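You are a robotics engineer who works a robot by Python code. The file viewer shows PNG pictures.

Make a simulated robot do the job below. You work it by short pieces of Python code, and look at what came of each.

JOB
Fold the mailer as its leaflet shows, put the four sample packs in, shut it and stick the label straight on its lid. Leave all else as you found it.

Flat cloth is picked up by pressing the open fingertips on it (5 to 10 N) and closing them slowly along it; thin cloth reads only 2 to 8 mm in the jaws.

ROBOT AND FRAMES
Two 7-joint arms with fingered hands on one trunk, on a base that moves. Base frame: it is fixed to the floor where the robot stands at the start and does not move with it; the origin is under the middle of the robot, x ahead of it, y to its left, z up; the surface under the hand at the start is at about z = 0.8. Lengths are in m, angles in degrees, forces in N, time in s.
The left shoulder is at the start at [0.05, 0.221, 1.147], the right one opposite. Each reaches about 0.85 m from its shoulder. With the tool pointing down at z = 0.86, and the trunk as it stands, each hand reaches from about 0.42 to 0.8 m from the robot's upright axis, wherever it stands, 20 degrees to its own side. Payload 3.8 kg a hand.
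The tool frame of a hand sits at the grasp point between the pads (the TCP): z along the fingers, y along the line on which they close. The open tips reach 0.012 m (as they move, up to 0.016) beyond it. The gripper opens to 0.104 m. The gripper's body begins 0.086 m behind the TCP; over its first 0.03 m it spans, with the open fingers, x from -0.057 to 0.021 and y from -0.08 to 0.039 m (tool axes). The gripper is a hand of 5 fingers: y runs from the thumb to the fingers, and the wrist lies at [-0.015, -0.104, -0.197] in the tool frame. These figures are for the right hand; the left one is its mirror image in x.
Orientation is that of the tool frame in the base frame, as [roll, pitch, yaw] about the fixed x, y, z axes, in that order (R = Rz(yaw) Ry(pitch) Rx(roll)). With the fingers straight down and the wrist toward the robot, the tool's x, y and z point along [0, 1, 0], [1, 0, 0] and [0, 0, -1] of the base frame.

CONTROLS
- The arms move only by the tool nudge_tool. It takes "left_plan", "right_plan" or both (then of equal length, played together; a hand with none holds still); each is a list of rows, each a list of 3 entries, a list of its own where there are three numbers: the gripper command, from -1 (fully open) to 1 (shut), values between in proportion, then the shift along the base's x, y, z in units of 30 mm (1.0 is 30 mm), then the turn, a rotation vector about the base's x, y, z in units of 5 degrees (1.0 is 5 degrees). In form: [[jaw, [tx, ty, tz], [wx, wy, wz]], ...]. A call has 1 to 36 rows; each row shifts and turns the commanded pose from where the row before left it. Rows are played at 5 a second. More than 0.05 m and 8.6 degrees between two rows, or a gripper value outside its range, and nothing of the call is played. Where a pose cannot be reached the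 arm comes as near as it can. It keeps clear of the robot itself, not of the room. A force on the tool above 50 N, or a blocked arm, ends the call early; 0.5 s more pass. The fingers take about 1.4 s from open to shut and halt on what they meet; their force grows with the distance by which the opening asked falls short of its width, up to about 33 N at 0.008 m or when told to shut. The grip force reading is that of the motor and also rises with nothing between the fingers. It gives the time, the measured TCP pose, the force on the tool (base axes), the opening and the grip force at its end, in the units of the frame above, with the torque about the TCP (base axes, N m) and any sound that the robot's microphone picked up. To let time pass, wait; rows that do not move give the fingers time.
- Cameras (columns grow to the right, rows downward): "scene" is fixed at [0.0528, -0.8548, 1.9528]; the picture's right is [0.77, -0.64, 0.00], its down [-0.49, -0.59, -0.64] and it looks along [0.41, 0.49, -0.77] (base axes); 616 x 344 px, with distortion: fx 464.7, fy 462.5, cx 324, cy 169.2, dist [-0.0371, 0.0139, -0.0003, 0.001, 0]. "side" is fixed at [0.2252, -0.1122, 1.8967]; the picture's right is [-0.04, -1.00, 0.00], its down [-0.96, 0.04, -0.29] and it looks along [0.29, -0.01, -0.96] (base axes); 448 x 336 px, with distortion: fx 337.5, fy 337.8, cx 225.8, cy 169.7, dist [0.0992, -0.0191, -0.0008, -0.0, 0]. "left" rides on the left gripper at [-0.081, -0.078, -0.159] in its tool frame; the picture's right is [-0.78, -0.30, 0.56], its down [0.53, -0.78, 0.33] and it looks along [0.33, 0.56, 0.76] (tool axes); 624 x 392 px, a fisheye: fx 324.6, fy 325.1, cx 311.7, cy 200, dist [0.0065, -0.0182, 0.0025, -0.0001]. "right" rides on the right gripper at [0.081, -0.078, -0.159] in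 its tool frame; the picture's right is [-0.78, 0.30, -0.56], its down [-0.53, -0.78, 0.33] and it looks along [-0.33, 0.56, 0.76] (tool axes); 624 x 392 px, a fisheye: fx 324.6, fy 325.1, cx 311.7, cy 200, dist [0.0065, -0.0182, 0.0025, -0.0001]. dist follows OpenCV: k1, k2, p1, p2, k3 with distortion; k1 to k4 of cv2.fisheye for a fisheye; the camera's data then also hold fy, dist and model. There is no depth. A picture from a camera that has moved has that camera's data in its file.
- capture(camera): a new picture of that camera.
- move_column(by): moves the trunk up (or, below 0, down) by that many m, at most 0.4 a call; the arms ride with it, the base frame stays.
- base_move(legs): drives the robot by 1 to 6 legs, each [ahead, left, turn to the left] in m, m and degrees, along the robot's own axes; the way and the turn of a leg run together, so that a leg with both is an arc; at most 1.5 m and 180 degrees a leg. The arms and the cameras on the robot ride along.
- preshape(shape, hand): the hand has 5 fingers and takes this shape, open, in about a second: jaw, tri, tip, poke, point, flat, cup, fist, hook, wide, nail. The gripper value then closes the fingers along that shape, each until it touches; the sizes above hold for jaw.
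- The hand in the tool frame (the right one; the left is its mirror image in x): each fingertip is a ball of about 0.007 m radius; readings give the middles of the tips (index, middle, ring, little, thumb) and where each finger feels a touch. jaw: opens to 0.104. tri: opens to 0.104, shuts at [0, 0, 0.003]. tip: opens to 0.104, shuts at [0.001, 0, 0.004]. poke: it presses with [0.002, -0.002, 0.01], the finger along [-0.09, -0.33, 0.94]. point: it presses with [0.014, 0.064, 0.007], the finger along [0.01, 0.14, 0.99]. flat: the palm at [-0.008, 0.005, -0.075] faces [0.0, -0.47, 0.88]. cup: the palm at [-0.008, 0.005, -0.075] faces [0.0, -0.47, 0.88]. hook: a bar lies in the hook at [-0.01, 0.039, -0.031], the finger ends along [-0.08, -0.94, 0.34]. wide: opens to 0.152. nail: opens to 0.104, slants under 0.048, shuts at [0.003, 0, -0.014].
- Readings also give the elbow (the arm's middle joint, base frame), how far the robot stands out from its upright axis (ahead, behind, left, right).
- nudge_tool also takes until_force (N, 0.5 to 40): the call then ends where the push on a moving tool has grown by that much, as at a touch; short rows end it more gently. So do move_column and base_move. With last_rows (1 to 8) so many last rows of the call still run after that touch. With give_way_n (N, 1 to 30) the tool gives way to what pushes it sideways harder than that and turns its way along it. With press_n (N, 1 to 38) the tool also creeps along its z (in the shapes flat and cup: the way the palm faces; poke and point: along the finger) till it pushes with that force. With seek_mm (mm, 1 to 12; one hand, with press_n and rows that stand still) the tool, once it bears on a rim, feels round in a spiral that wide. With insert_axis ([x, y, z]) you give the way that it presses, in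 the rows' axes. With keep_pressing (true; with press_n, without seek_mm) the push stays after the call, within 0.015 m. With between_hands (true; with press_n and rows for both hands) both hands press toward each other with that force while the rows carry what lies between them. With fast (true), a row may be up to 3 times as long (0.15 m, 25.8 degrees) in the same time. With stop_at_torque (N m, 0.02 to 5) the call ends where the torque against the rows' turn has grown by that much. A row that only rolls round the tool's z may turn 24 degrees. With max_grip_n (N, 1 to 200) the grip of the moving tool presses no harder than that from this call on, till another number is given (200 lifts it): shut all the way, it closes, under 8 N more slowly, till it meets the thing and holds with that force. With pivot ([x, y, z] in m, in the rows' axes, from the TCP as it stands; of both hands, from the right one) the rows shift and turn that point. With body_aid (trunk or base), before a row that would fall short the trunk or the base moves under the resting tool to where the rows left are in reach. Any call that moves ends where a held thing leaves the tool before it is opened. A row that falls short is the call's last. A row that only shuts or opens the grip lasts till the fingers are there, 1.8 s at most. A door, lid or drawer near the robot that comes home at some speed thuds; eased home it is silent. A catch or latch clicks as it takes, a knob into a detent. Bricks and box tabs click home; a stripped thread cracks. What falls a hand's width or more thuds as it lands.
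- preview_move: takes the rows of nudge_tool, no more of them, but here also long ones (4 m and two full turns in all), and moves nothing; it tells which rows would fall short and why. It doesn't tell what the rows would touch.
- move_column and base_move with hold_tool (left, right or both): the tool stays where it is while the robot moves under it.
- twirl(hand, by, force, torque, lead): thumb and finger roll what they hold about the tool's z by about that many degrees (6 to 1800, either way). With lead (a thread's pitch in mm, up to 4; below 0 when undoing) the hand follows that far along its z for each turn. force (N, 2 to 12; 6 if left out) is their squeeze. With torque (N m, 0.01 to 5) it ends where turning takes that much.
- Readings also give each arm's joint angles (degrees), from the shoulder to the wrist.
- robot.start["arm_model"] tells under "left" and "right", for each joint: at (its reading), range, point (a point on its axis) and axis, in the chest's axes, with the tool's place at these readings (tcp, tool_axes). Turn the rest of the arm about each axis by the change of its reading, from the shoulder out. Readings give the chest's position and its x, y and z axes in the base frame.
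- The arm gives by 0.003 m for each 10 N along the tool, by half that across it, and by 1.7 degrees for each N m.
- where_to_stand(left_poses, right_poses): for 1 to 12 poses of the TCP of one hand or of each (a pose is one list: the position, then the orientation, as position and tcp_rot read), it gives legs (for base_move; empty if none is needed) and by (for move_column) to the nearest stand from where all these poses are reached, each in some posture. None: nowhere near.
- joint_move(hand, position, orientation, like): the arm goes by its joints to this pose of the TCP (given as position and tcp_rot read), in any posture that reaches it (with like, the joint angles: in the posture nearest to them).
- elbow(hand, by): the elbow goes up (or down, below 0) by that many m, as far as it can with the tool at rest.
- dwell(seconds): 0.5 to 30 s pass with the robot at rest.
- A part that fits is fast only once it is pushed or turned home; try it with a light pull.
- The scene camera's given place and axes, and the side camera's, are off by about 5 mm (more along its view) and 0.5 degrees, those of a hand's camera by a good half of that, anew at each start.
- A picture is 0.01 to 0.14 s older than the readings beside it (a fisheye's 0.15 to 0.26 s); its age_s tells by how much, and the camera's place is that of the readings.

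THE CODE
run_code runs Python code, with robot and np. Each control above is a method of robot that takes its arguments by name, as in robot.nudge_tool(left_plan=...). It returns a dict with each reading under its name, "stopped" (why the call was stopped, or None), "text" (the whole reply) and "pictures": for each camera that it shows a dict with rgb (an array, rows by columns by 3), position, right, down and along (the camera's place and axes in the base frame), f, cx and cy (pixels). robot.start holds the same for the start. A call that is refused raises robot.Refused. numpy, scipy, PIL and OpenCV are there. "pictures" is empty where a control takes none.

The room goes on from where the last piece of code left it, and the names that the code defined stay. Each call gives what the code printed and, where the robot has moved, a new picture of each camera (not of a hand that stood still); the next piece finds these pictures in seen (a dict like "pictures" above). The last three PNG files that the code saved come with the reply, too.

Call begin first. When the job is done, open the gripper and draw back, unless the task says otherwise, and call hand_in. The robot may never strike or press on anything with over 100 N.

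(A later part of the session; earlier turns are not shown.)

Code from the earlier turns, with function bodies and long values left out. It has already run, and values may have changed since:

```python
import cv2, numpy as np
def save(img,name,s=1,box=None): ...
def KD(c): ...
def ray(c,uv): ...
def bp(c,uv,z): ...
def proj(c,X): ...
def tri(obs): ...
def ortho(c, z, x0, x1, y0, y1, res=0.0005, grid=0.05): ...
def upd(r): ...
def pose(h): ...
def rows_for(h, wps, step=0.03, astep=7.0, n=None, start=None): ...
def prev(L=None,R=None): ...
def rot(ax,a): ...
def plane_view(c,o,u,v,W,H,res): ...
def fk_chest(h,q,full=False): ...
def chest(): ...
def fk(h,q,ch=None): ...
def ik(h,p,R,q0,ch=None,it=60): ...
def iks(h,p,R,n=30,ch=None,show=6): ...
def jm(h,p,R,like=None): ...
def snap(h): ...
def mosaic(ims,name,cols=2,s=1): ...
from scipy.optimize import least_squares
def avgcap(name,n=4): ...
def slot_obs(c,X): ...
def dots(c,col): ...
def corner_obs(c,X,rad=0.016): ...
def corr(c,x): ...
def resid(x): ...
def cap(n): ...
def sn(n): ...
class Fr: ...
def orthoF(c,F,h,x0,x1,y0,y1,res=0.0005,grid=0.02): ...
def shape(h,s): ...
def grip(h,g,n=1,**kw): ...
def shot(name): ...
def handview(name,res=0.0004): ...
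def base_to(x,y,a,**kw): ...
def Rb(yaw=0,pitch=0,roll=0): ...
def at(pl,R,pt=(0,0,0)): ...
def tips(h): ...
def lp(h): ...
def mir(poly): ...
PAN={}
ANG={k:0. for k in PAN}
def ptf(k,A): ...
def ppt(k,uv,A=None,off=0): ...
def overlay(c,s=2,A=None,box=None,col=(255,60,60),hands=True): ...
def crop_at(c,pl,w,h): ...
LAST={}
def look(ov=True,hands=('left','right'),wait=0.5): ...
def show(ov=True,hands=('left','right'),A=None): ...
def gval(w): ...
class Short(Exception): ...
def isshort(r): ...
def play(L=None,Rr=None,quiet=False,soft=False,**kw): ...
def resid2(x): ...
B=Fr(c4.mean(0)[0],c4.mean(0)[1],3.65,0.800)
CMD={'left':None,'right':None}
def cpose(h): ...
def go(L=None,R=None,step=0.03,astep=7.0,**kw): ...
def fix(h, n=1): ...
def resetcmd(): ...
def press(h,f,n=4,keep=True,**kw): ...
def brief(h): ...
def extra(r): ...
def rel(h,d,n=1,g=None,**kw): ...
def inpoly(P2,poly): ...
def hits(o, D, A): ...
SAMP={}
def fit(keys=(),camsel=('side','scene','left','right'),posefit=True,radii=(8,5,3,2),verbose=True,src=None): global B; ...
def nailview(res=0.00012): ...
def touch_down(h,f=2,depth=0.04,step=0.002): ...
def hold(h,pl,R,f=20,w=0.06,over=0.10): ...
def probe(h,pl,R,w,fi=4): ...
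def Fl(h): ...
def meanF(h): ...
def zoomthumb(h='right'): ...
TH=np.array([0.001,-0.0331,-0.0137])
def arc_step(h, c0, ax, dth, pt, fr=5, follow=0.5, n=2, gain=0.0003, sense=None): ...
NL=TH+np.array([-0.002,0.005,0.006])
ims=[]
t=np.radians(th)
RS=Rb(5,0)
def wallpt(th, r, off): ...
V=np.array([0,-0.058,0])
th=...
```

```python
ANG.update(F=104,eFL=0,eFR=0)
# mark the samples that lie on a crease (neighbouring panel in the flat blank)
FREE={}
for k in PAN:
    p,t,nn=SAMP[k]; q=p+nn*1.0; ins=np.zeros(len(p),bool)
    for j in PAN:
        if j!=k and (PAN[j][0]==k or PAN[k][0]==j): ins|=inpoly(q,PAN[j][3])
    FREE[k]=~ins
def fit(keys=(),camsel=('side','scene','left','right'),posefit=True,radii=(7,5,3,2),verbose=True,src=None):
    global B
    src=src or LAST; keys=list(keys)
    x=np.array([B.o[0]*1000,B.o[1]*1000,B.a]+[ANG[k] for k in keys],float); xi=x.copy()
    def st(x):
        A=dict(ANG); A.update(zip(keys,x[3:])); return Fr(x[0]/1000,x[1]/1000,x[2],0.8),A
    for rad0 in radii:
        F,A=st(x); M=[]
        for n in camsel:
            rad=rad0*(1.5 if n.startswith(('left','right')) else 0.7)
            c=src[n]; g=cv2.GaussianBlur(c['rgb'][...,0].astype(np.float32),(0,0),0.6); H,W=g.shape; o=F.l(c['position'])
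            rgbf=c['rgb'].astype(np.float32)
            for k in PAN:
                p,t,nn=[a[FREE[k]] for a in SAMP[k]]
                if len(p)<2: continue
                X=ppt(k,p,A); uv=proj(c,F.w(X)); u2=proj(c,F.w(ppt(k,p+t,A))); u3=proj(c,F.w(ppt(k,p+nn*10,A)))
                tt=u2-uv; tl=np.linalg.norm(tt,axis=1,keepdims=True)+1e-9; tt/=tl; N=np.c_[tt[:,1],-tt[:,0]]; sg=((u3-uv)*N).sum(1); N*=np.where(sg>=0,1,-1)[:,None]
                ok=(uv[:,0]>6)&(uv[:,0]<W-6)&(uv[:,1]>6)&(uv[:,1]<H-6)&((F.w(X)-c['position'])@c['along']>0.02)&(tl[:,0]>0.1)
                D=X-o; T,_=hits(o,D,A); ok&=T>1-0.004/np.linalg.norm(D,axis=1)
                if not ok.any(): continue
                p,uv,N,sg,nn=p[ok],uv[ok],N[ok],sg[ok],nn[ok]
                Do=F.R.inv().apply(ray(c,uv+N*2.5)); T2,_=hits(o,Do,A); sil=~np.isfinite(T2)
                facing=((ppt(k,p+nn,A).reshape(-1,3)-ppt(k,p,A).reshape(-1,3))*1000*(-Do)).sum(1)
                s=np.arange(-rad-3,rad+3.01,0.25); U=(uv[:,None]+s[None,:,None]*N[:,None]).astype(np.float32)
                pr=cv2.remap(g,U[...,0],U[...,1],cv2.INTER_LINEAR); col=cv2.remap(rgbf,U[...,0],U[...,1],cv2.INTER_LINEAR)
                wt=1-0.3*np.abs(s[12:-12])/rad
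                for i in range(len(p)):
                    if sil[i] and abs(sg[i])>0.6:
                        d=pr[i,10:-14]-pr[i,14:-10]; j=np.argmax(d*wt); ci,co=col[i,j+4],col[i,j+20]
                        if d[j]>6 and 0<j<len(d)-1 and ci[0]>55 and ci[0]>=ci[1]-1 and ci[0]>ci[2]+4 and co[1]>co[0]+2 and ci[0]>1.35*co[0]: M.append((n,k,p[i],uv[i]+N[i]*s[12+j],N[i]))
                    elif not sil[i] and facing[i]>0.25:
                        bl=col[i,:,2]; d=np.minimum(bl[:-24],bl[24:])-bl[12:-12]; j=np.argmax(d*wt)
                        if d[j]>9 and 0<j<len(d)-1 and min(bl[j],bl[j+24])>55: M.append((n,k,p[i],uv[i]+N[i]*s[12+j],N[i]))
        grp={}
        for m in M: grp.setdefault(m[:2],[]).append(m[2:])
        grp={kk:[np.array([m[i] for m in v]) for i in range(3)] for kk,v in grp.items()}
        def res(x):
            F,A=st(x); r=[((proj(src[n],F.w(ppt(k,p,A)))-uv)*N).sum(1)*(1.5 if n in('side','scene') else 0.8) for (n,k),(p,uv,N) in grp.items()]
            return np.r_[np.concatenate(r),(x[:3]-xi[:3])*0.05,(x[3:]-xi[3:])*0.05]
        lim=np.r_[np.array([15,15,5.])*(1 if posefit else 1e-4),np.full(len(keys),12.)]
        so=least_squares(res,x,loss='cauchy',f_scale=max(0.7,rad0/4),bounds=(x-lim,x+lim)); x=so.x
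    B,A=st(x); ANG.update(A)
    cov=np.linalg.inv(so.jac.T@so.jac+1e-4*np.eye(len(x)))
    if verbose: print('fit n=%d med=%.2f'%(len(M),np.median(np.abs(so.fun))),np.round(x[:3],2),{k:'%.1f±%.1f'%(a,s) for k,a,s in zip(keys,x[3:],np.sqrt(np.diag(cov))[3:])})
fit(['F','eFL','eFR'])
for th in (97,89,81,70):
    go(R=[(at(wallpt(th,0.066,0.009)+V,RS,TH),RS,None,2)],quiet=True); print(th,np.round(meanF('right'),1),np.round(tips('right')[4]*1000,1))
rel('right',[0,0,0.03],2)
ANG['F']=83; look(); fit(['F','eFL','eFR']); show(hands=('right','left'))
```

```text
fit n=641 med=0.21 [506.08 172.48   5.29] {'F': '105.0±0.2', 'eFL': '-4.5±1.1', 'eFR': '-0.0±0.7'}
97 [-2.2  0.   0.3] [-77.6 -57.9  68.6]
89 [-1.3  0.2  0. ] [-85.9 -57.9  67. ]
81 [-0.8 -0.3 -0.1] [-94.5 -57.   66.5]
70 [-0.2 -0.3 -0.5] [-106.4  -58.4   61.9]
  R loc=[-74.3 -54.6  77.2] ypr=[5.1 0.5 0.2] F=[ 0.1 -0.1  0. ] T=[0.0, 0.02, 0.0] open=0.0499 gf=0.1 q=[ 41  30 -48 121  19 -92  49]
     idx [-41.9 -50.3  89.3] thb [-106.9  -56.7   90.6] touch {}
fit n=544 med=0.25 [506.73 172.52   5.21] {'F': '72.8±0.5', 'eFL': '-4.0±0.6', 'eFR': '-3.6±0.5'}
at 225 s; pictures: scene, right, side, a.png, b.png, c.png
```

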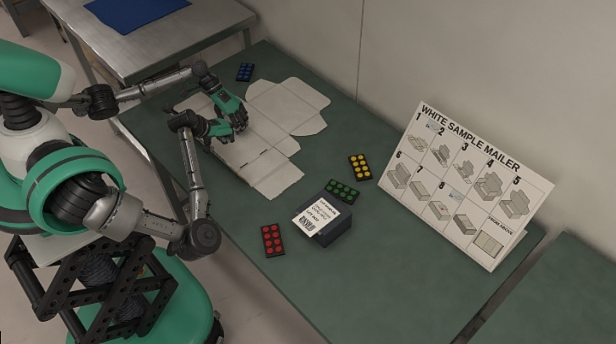

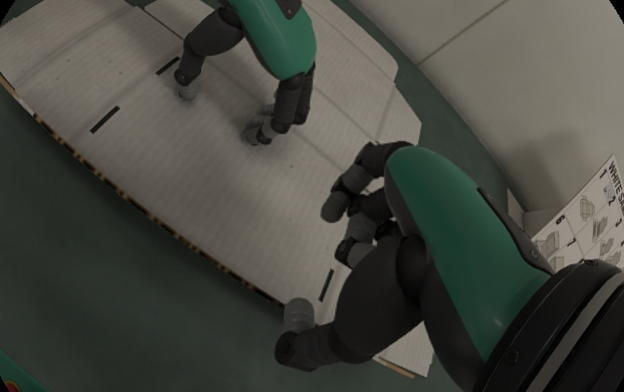

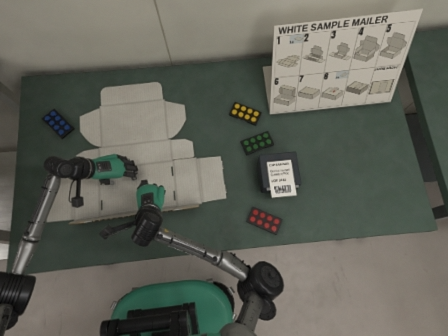

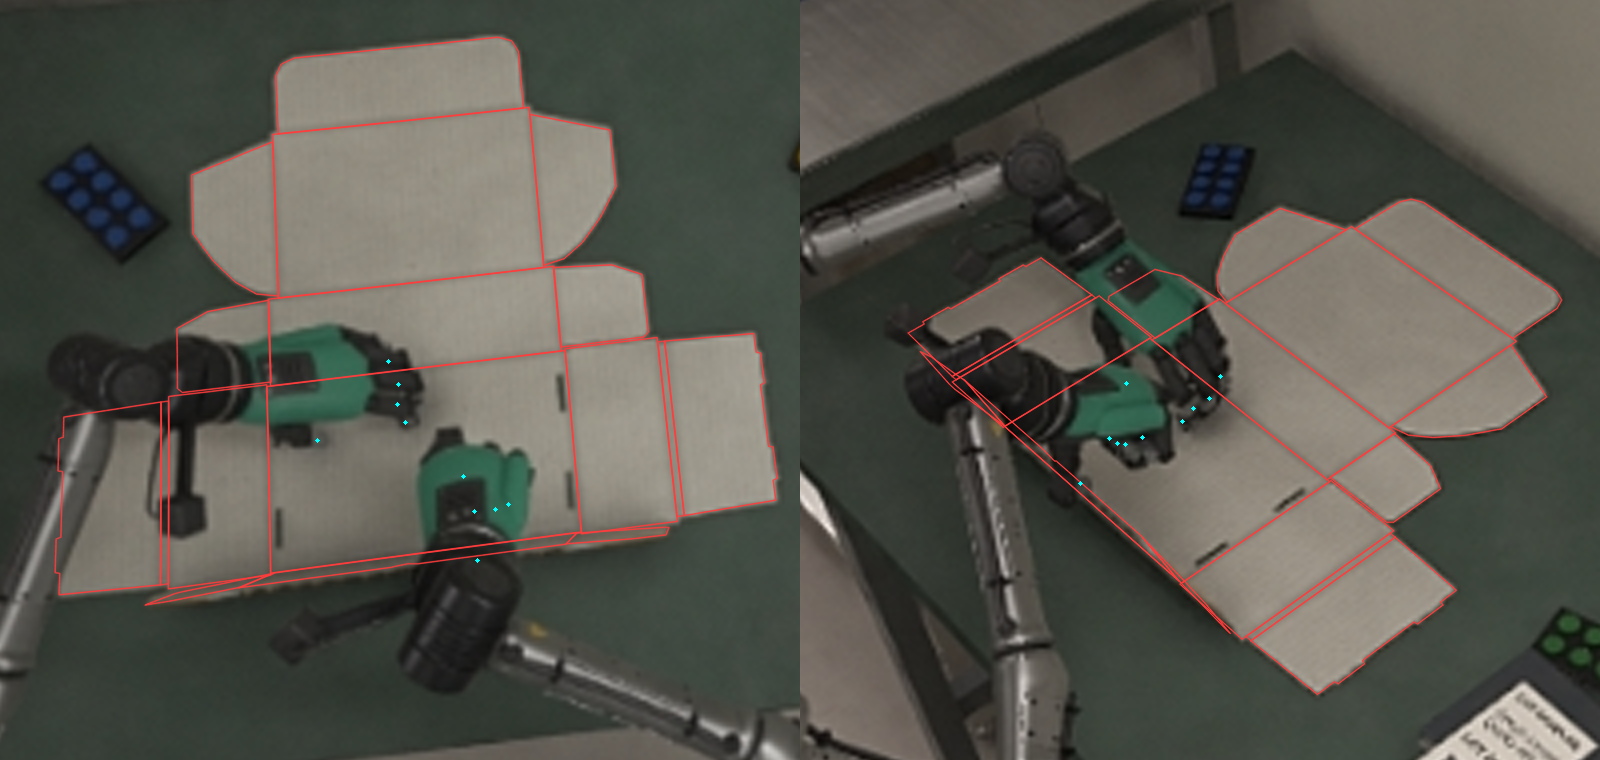

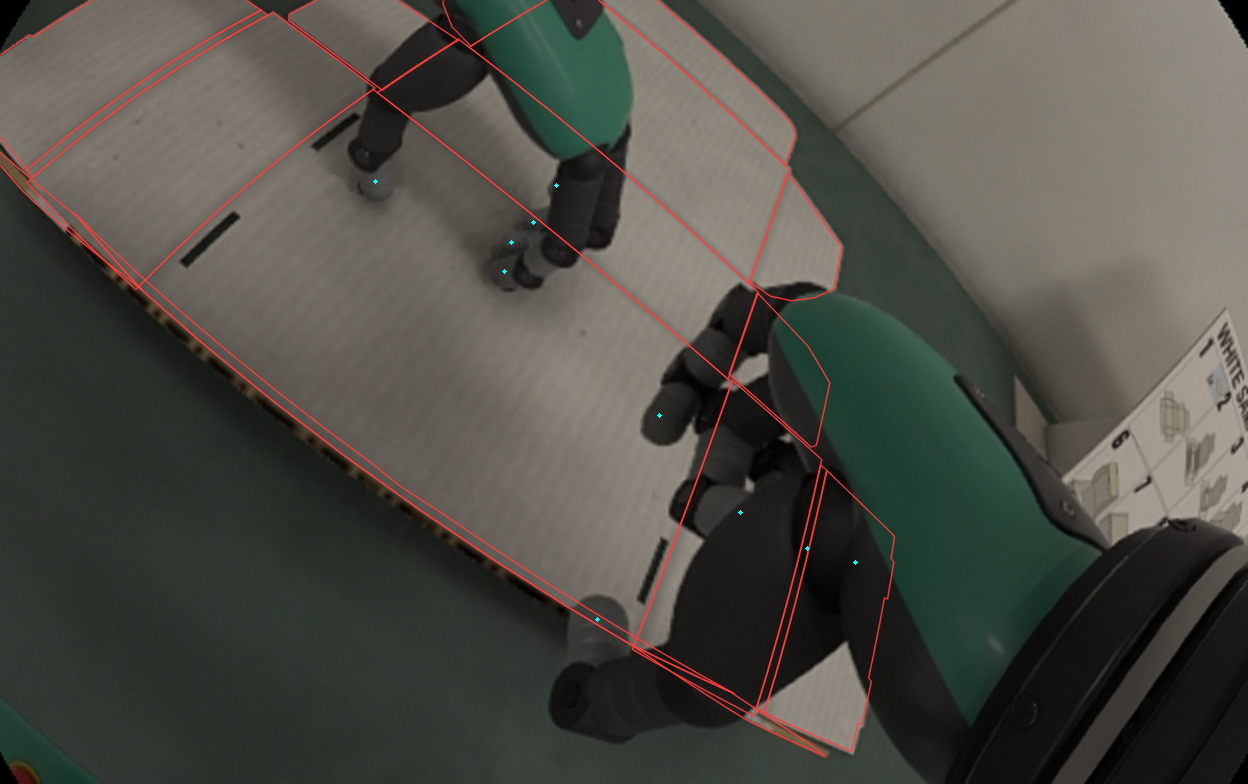

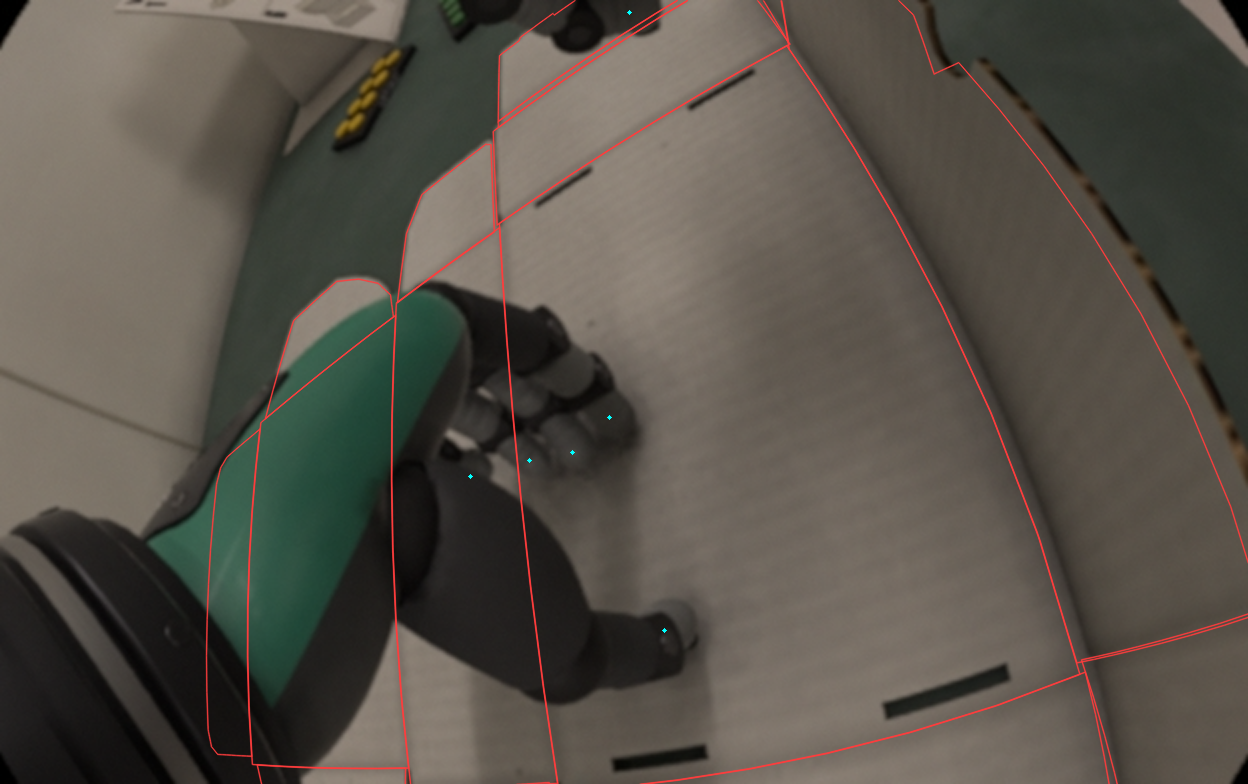

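```python
def desc(k): return [k]+[d for j in PAN if PAN[j][0]==k for d in desc(j)]
def scan(key,lo,hi,camsel=('side','scene','left','right'),st=1.0,only=None,src=None,setit=True):
    src=src or LAST; out=[]; gs={}
    for n in camsel:
        g=cv2.GaussianBlur(src[n]['rgb'][...,2].astype(np.float32),(0,0),0.7)
        gs[n]=np.log(g+25)
    angs=np.arange(lo,hi+0.01,st)
    for a in angs:
        A=dict(ANG); A[key]=a; sc=0
        for n in camsel:
            c=src[n]; g=gs[n]; H,W=g.shape; o=B.l(c['position'])
            for k in (only or desc(key)):
                p,t,nn=[x[FREE[k]] for x in SAMP[k]]
                if len(p)<2: continue
                X=ppt(k,p,A); uv=proj(c,B.w(X)); tt=proj(c,B.w(ppt(k,p+t,A)))-uv; tl=np.linalg.norm(tt,axis=1,keepdims=True)+1e-9; tt/=tl; N=np.c_[tt[:,1],-tt[:,0]]
                ok=(uv[:,0]>4)&(uv[:,0]<W-4)&(uv[:,1]>4)&(uv[:,1]<H-4)&((B.w(X)-c['position'])@c['along']>0.02)
                D=X-o; T,_=hits(o,D,A); ok&=T>1-0.004/np.linalg.norm(D,axis=1)
                if not ok.any(): continue
                s=np.array([-2.5,-1.2,0,1.2,2.5]); U=(uv[ok,None]+s[None,:,None]*N[ok,None]).astype(np.float32); pr=cv2.remap(g,U[...,0],U[...,1],cv2.INTER_LINEAR)
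                U2=(uv[ok,None]+s[None,:,None]*tt[ok,None]).astype(np.float32); p2=cv2.remap(g,U2[...,0],U2[...,1],cv2.INTER_LINEAR)
                e=np.abs(pr[:,1]-pr[:,3])+np.clip(pr[:,0]+pr[:,4]-2*pr[:,2],0,None)*0.7-np.abs(p2[:,1]-p2[:,3])
                sc+=np.clip(e,0,0.2).sum()
        out.append(sc)
    out=np.array(out); i=np.argmax(out)
    pk=[j for j in range(len(out)) if out[j]==out[max(0,j-3):j+4].max()]; pk.sort(key=lambda j:-out[j])
    print('scan',key,[(float(angs[j]),round(float(out[j]),1)) for j in pk[:3]])
    if setit: ANG[key]=float(angs[i])
ANG.update(eFL=0,eFR=0); scan('F',55,95); fit(['F'])
go(R=[(at(wallpt(60,0.066,0.009)+V+[-0.006,0,0.02],RS,TH),RS,None),(at(wallpt(60,0.066,0.009)+V,RS,TH),RS,None)],quiet=True)
for th in (70,80,90,100,110,120,130):
    go(R=[(at(wallpt(th,0.066,0.009)+V,RS,TH),RS,None,2)],quiet=True); print(th,np.round(meanF('right'),1),np.round(tips('right')[4]*1000,1))
for i in range(3):
    upd(robot.dwell(seconds=2)); print(np.round(meanF('right'),2))
look(); ANG['F']=130; scan('F',120,140)
for th in (118,106,94,82,72):
    go(R=[(at(wallpt(th,0.066,0.009)+V,RS,TH),RS,None,2)],quiet=True); print(th,np.round(meanF('right'),1),np.round(tips('right')[4]*1000,1))
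look(); scan('F',70,100); fit(['F'])
upd(robot.dwell(seconds=10))
look(); scan('F',70,100); fit(['F']); show(hands=('right','left'))
```

```text
scan F [(70.0, 38.5), (79.0, 25.3), (93.0, 16.3)]
fit n=542 med=0.27 [506.75 172.54   5.2 ] {'F': '77.9±1.0'}
70 [-0.3  0.1 -0. ] [-107.   -56.3   60.3]
80 [-1.2  0.2 -1.1] [-95.9 -58.1  64.2]
90 [-2.   0.  -0.9] [-87.4 -59.1  67.4]
100 [-3.  -0.3 -0.6] [-76.1 -58.   68.9]
110 [-3.8 -0.2  0.1] [-64.1 -57.9  68.4]
120 [-4.4 -0.6  0.8] [-50.2 -57.4  64.3]
130 [-3.8 -0.2  1.7] [-41.7 -57.9  60.8]
[-3.86  0.45  1.54]
[-3.1   0.48  1.72]
[-1.74  0.12  2.83]
scan F [(129.0, 33.5)]
118 [-0.8  0.4  1. ] [-53.4 -59.   65.3]
106 [-0.5 -0.3  0.2] [-67.7 -58.5  67.7]
94 [ 0.  -0.   0.1] [-80.7 -57.3  66.4]
82 [0.6 0.7 2.8] [-95.9 -59.1  64.9]
72 [ 0.3 -0.   0.6] [-104.5  -59.2   60.3]
scan F [(89.0, 33.6), (70.0, 28.8), (78.0, 26.7)]
fit n=649 med=0.24 [506.01 172.54   5.23] {'F': '90.9±0.2'}
scan F [(90.0, 33.7), (71.0, 28.6), (78.0, 27.1)]
fit n=642 med=0.23 [505.96 172.54   5.23] {'F': '90.7±0.2'}
at 262 s; pictures: scene, right, side, a.png, b.png, c.png
```

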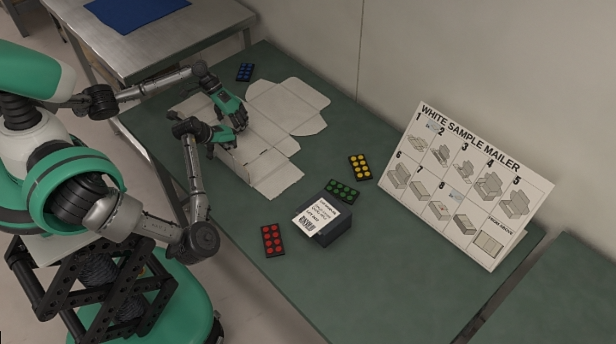

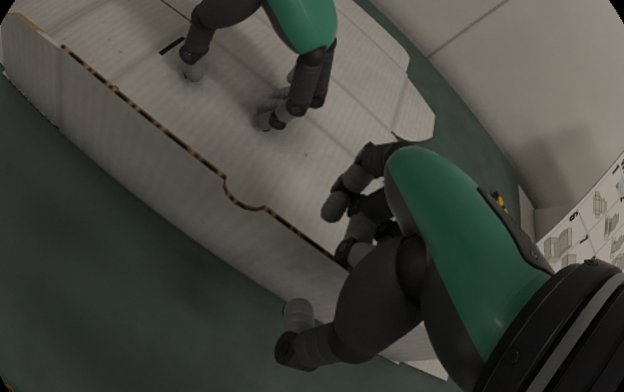

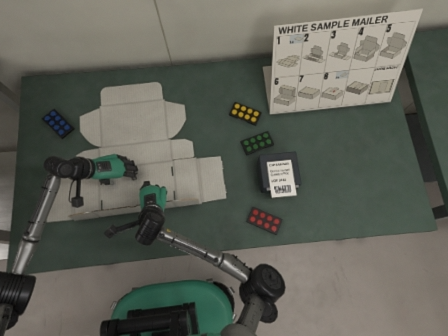

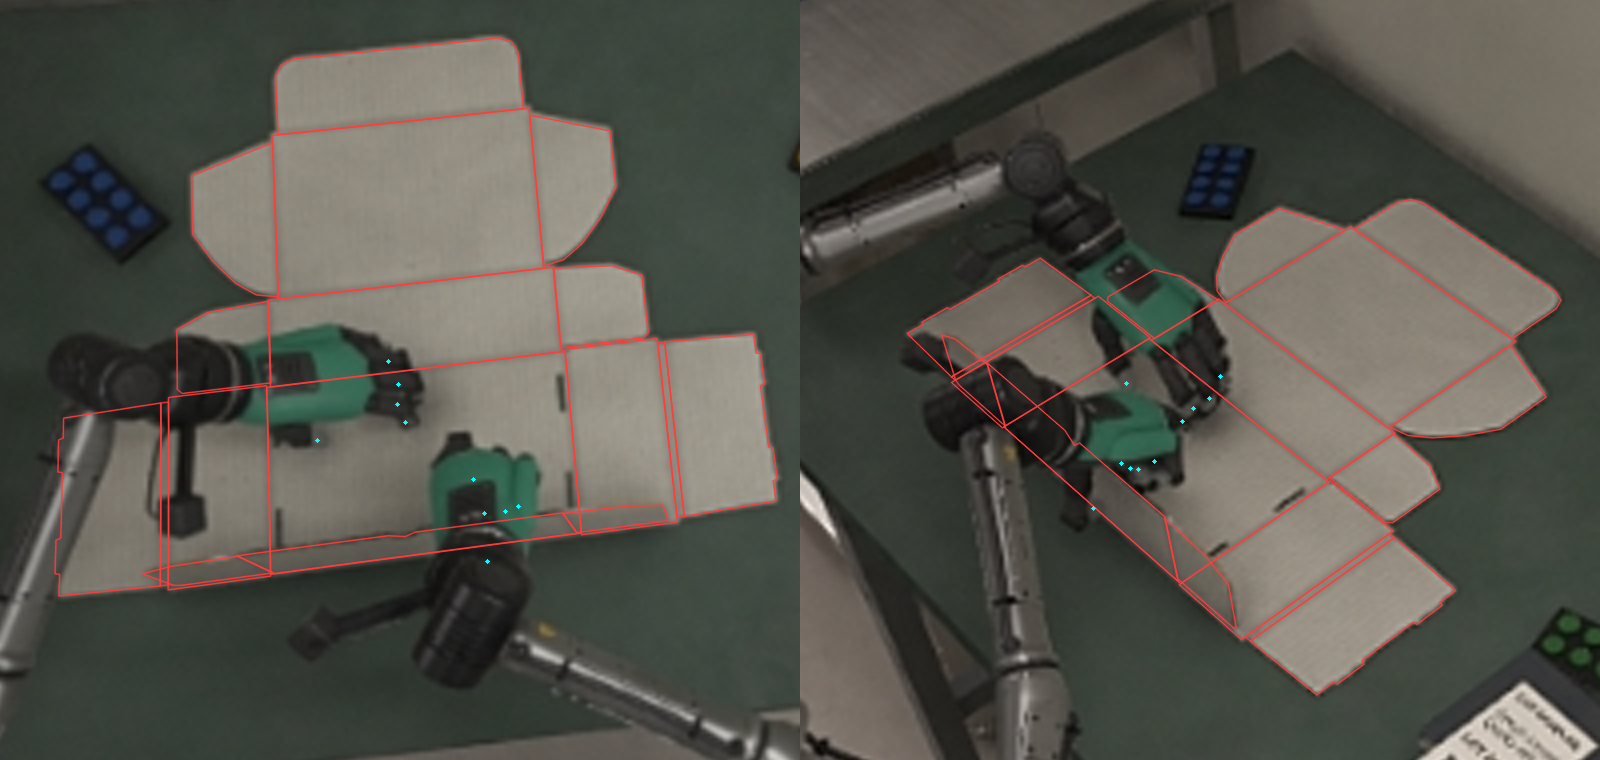

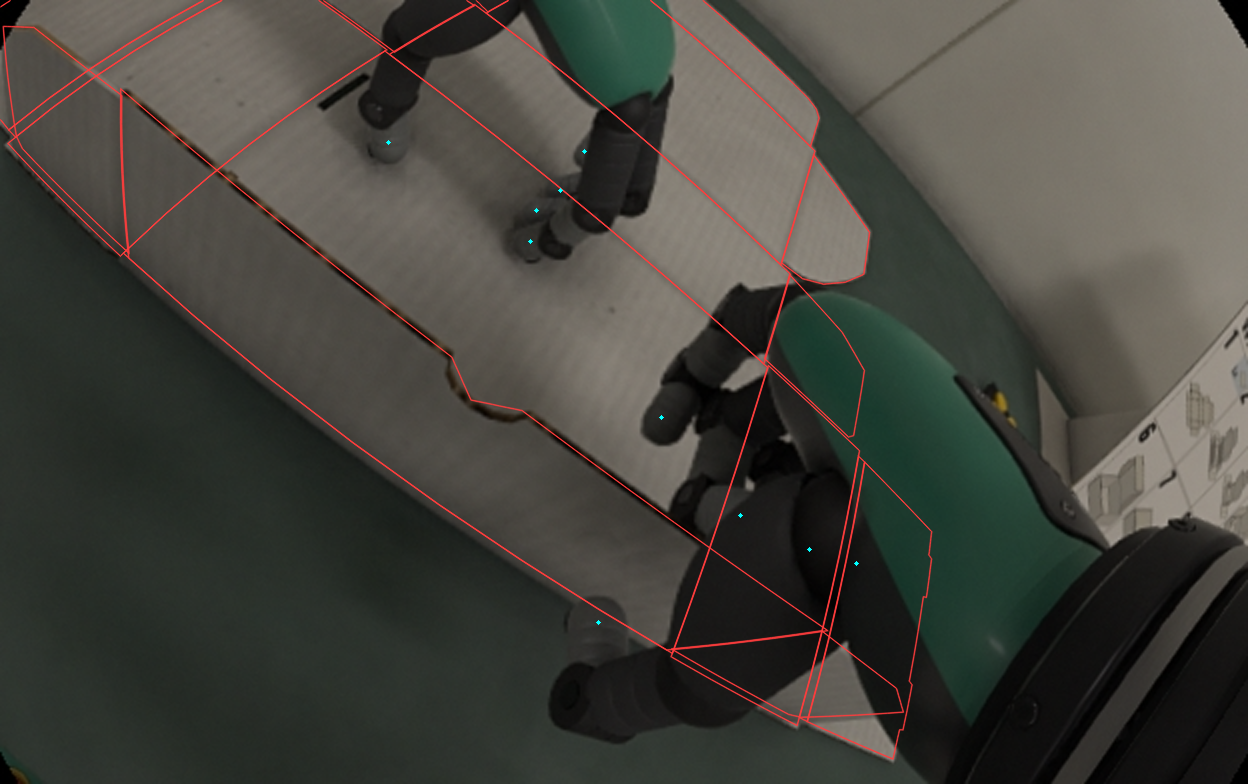

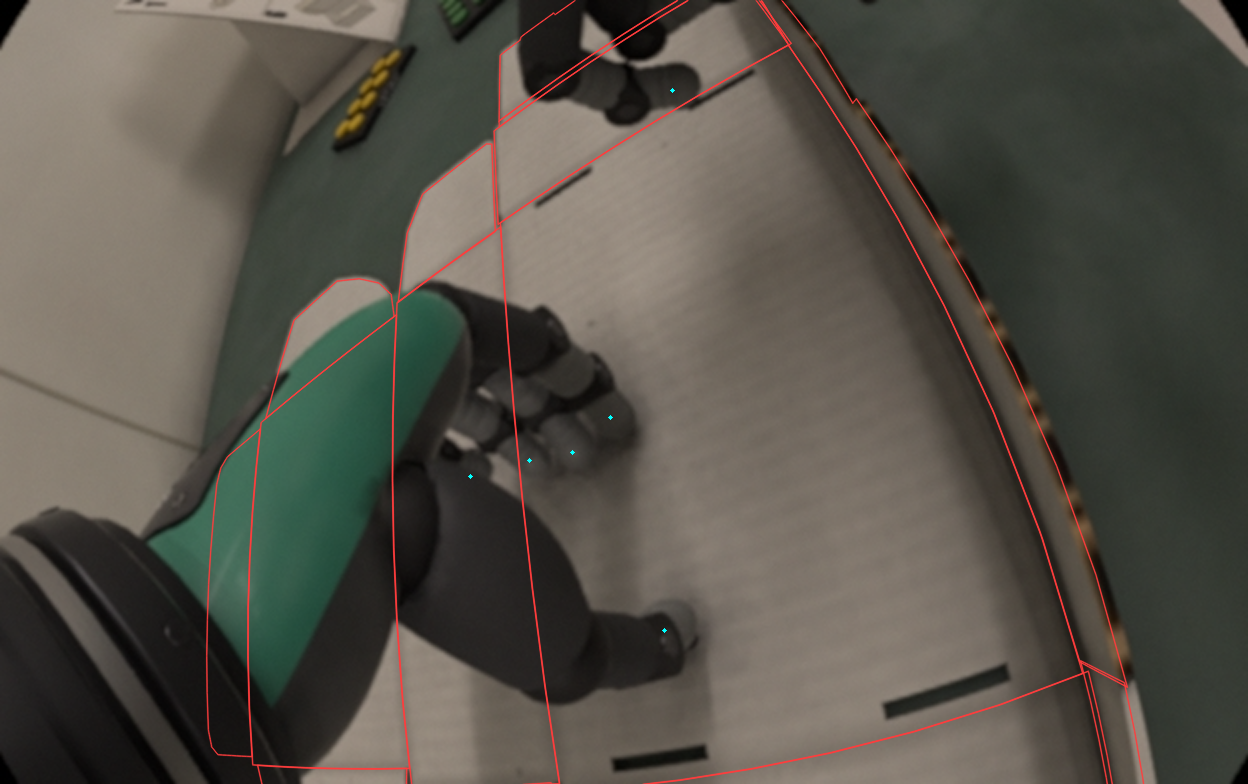

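```python
resetcmd()
rel('right',[0,0,0.06],3,quiet=True)
go(R=[(at([-0.06,-0.24,0.18],Rb()),Rb(),None)],quiet=True)
rel('left',[0,0,0.13],5,quiet=True)
RL=Rb(0)
go(L=[(at([-0.0785,0.035,0.15],RL),RL,gval(0.05))])
look(); scan('F',75,100); fit(['F']); show(hands=('left',))
```

```text
L loc=[-79.9  38.2 133.9] ypr=[ 0.4 -0.8 -0.3] F=[ 0.   0.  -0.5] T=[-0.03, 0.01, 0.01] open=0.0495 gf=0.1 q=[  40   13  -40  121    7 -110   45]
     idx [-47.7  32.  129.3] thb [-113.1   37.5  131.6] touch {}
scan F [(93.0, 37.7), (75.0, 33.5)]
fit n=807 med=0.23 [506.27 172.32   5.31] {'F': '92.5±0.2'}
at 269 s; pictures: scene, right, left, side, c.png, a.png, b.png
```

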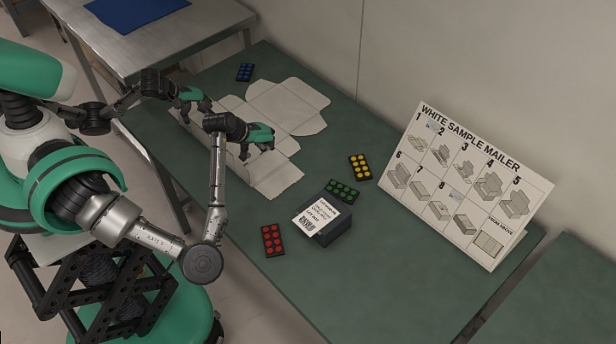

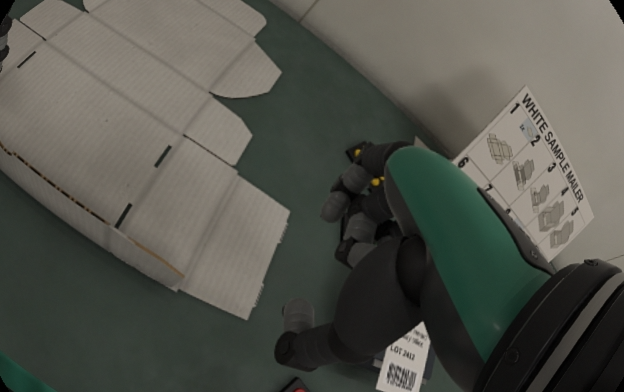

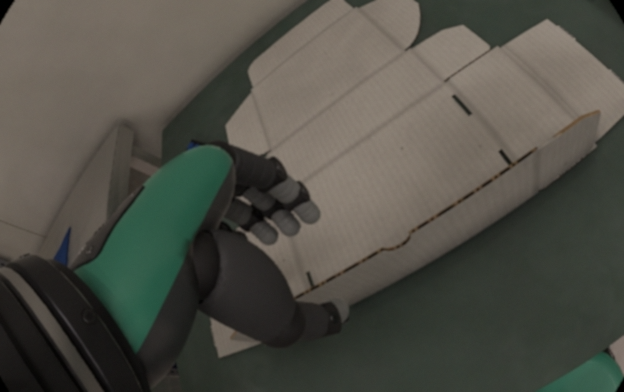

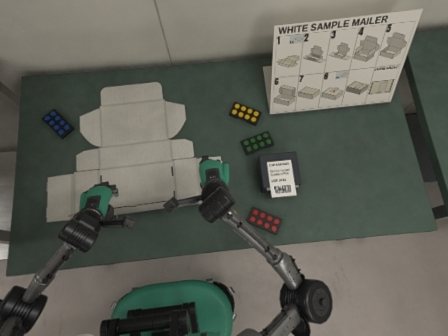

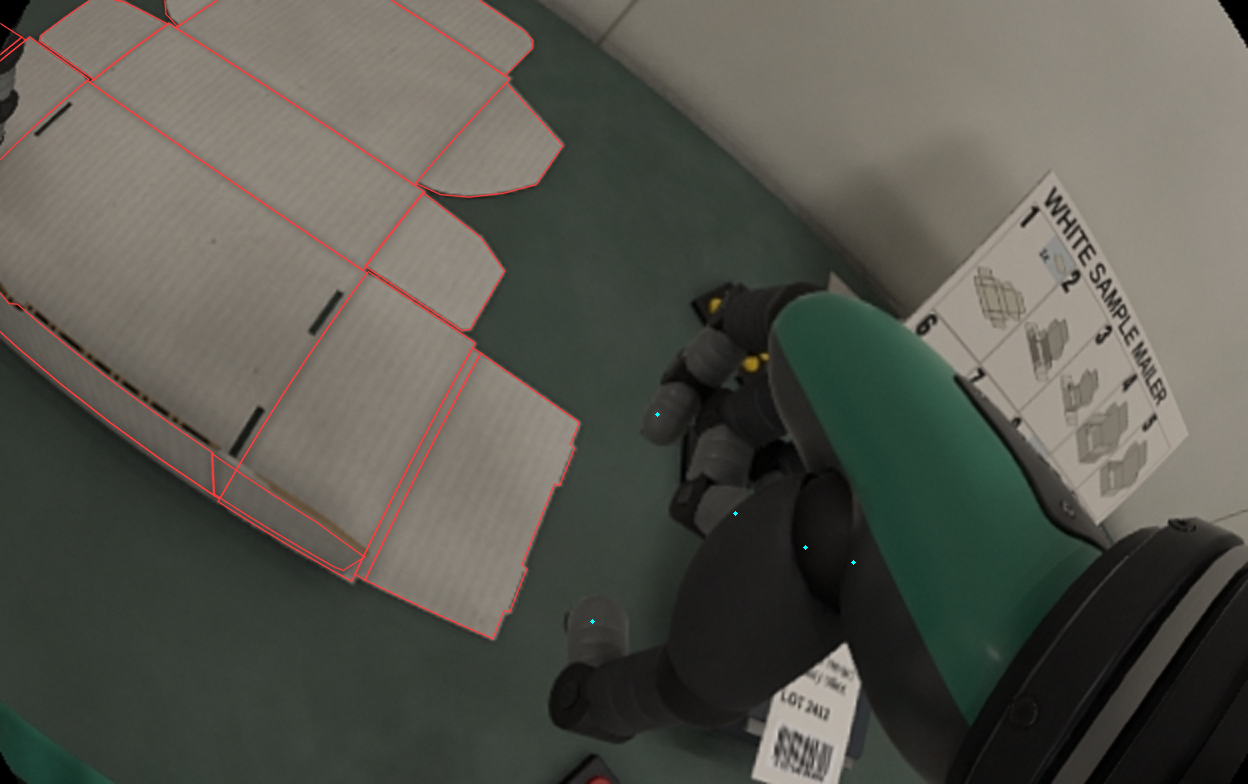

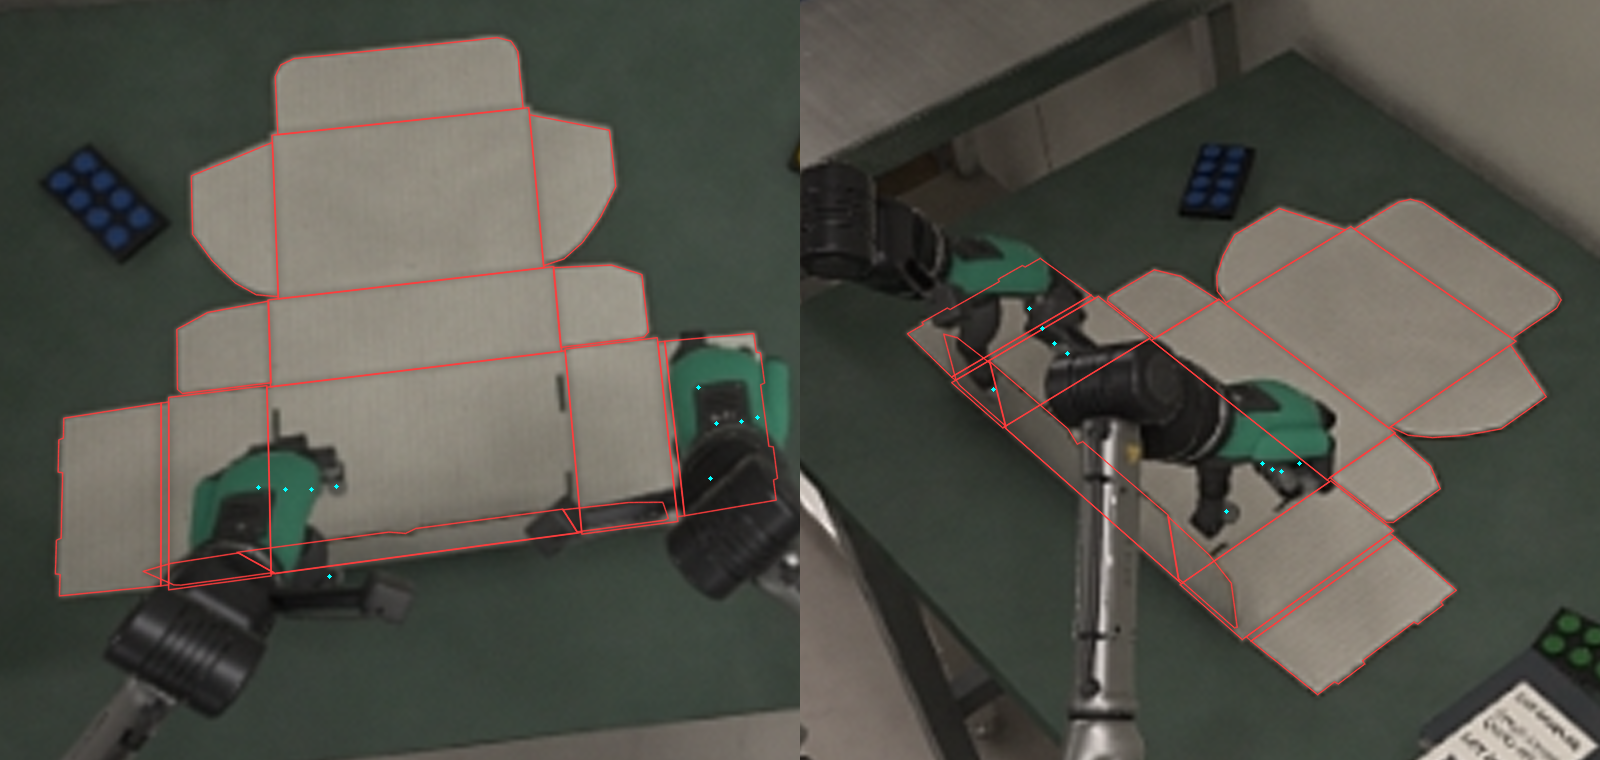

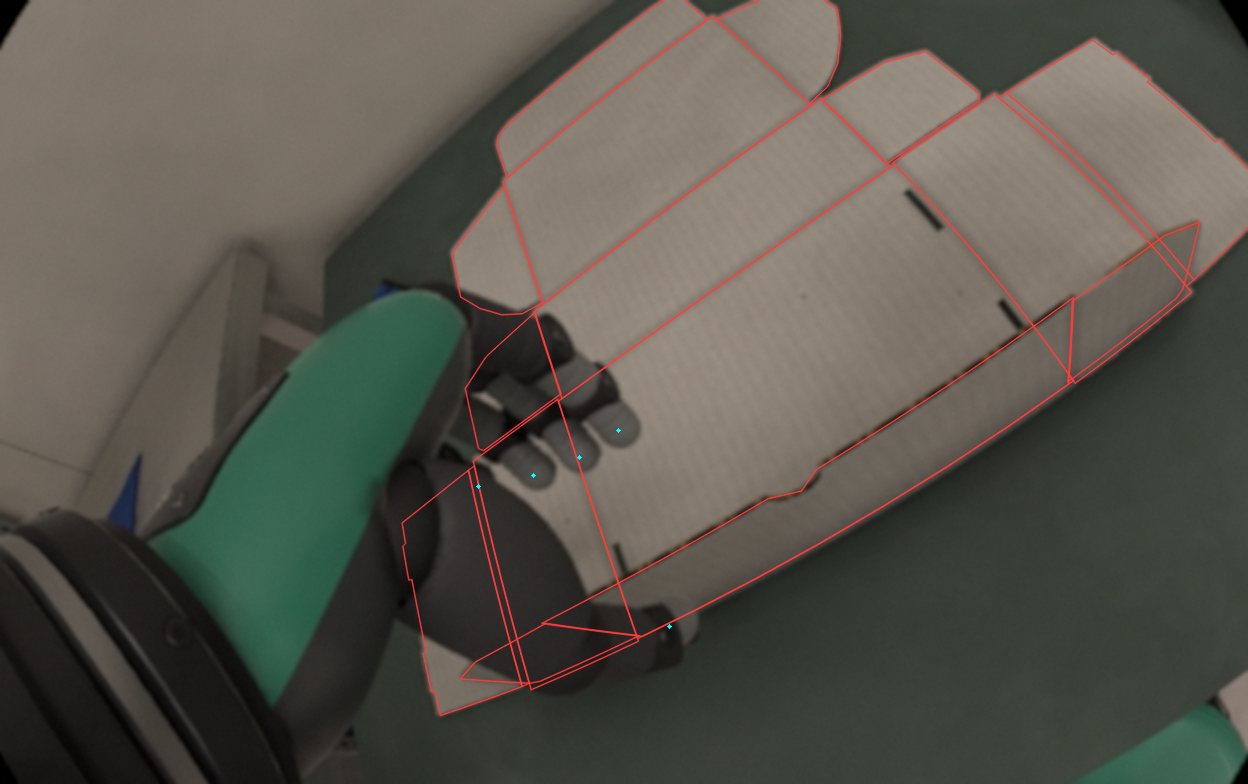

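```python
def sync(*hs):
    upd(robot.dwell(seconds=0.5))
    for h in hs or ('left','right'): CMD[h]=None
def lift(h,dz,g=None,d=(0,0)):
    rel(h,[d[0],d[1],dz],max(1,int(np.ceil(np.linalg.norm([d[0],d[1],dz])/0.02))),g,quiet=True); sync(h)
sync()
RL=Rb(0)
go(L=[(at([-0.0765,0.0,0.10],RL),RL,gval(0.04)),(at([-0.0765,0.0,0.040],RL),RL,None)],step=0.015); fix('left')
grip('left',1,2,max_grip_n=12)
p,Q=cpose('left'); lpos=B.l(p)
B2=Fr(0.407,0.166,3.65,0.8)
go(L=[(B2.w(lpos),B2.R*B.R.inv()*Q,None)],step=0.008)
B=B2
grip('left',gval(0.06),2)
look(); fit(['F']); show(hands=('left',))
```

```text
L loc=[-75.6   0.4  38.7] ypr=[ 0.1 -0.   0. ] F=[-0.5 -0.9  0. ] T=[0.02, 0.0, -0.01] open=0.0391 gf=0.0 q=[ 36  15 -52 112   2 -96  54]
     idx [-48.4  -5.1  34.5] thb [-103.     0.    35.6] touch {}
  L loc=[-77.7  -0.4  40.9] ypr=[ 0.1 -0.  -0.1] F=[-0.1 -0.3  0.1] T=[-0.01, -0.01, -0.01] open=0.0391 gf=0.1 q=[ 36  15 -52 112   2 -96  54]
     idx [-50.5  -5.9  36.7] thb [-105.1   -0.8   37.8] touch {}
  L loc=[-77.9  -0.5  40.6] ypr=[-0.  -0.  -0.1] F=[0.4 0.2 0.7] T=[0.0, 0.03, -0.1] open=0.0000 gf=12.2 q=[ 36  15 -52 112   2 -96  54]
     idx [-74.3  -6.9  36.7] thb [-86.3  -1.6  37.6] touch {'i': [-78, -7, 37], 'm': [-81, 10, 36], 'r': [-80, 26, 40], 'l': [-81, 43, 52], 'T': [-82, -1, 38]}
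  L loc=[-176.4    6.4   40.4] ypr=[-1.7 -0.2  0.1] F=[-0.5  0.5 -0.7] T=[-0.02, -0.04, -0.02] open=0.0000 gf=11.9 q=[  27   20  -58  129   -4 -104   59]
     idx [-171.3   -0.6   36.9] thb [-184.9    5.6   37.4] touch {'i': [-177, 0, 36], 'm': [-178, 18, 37], 'r': [-179, 34, 40], 'T': [-180, 7, 38]}
  L loc=[-76.9   1.2  40.1] ypr=[-0.  -0.3  0.1] F=[-0.2 -0.6  0.2] T=[0.02, 0.0, 0.01] open=0.0611 gf=0.0 q=[  27   20  -58  129   -4 -104   59]
     idx [-39.1  -4.7  36.2] thb [-114.4    1.3   37.3] touch {}
fit n=718 med=0.26 [403.01 175.06  10.32] {'F': '93.5±0.2'}
at 281 s; pictures: scene, left, side, c.png, a.png, b.png
```

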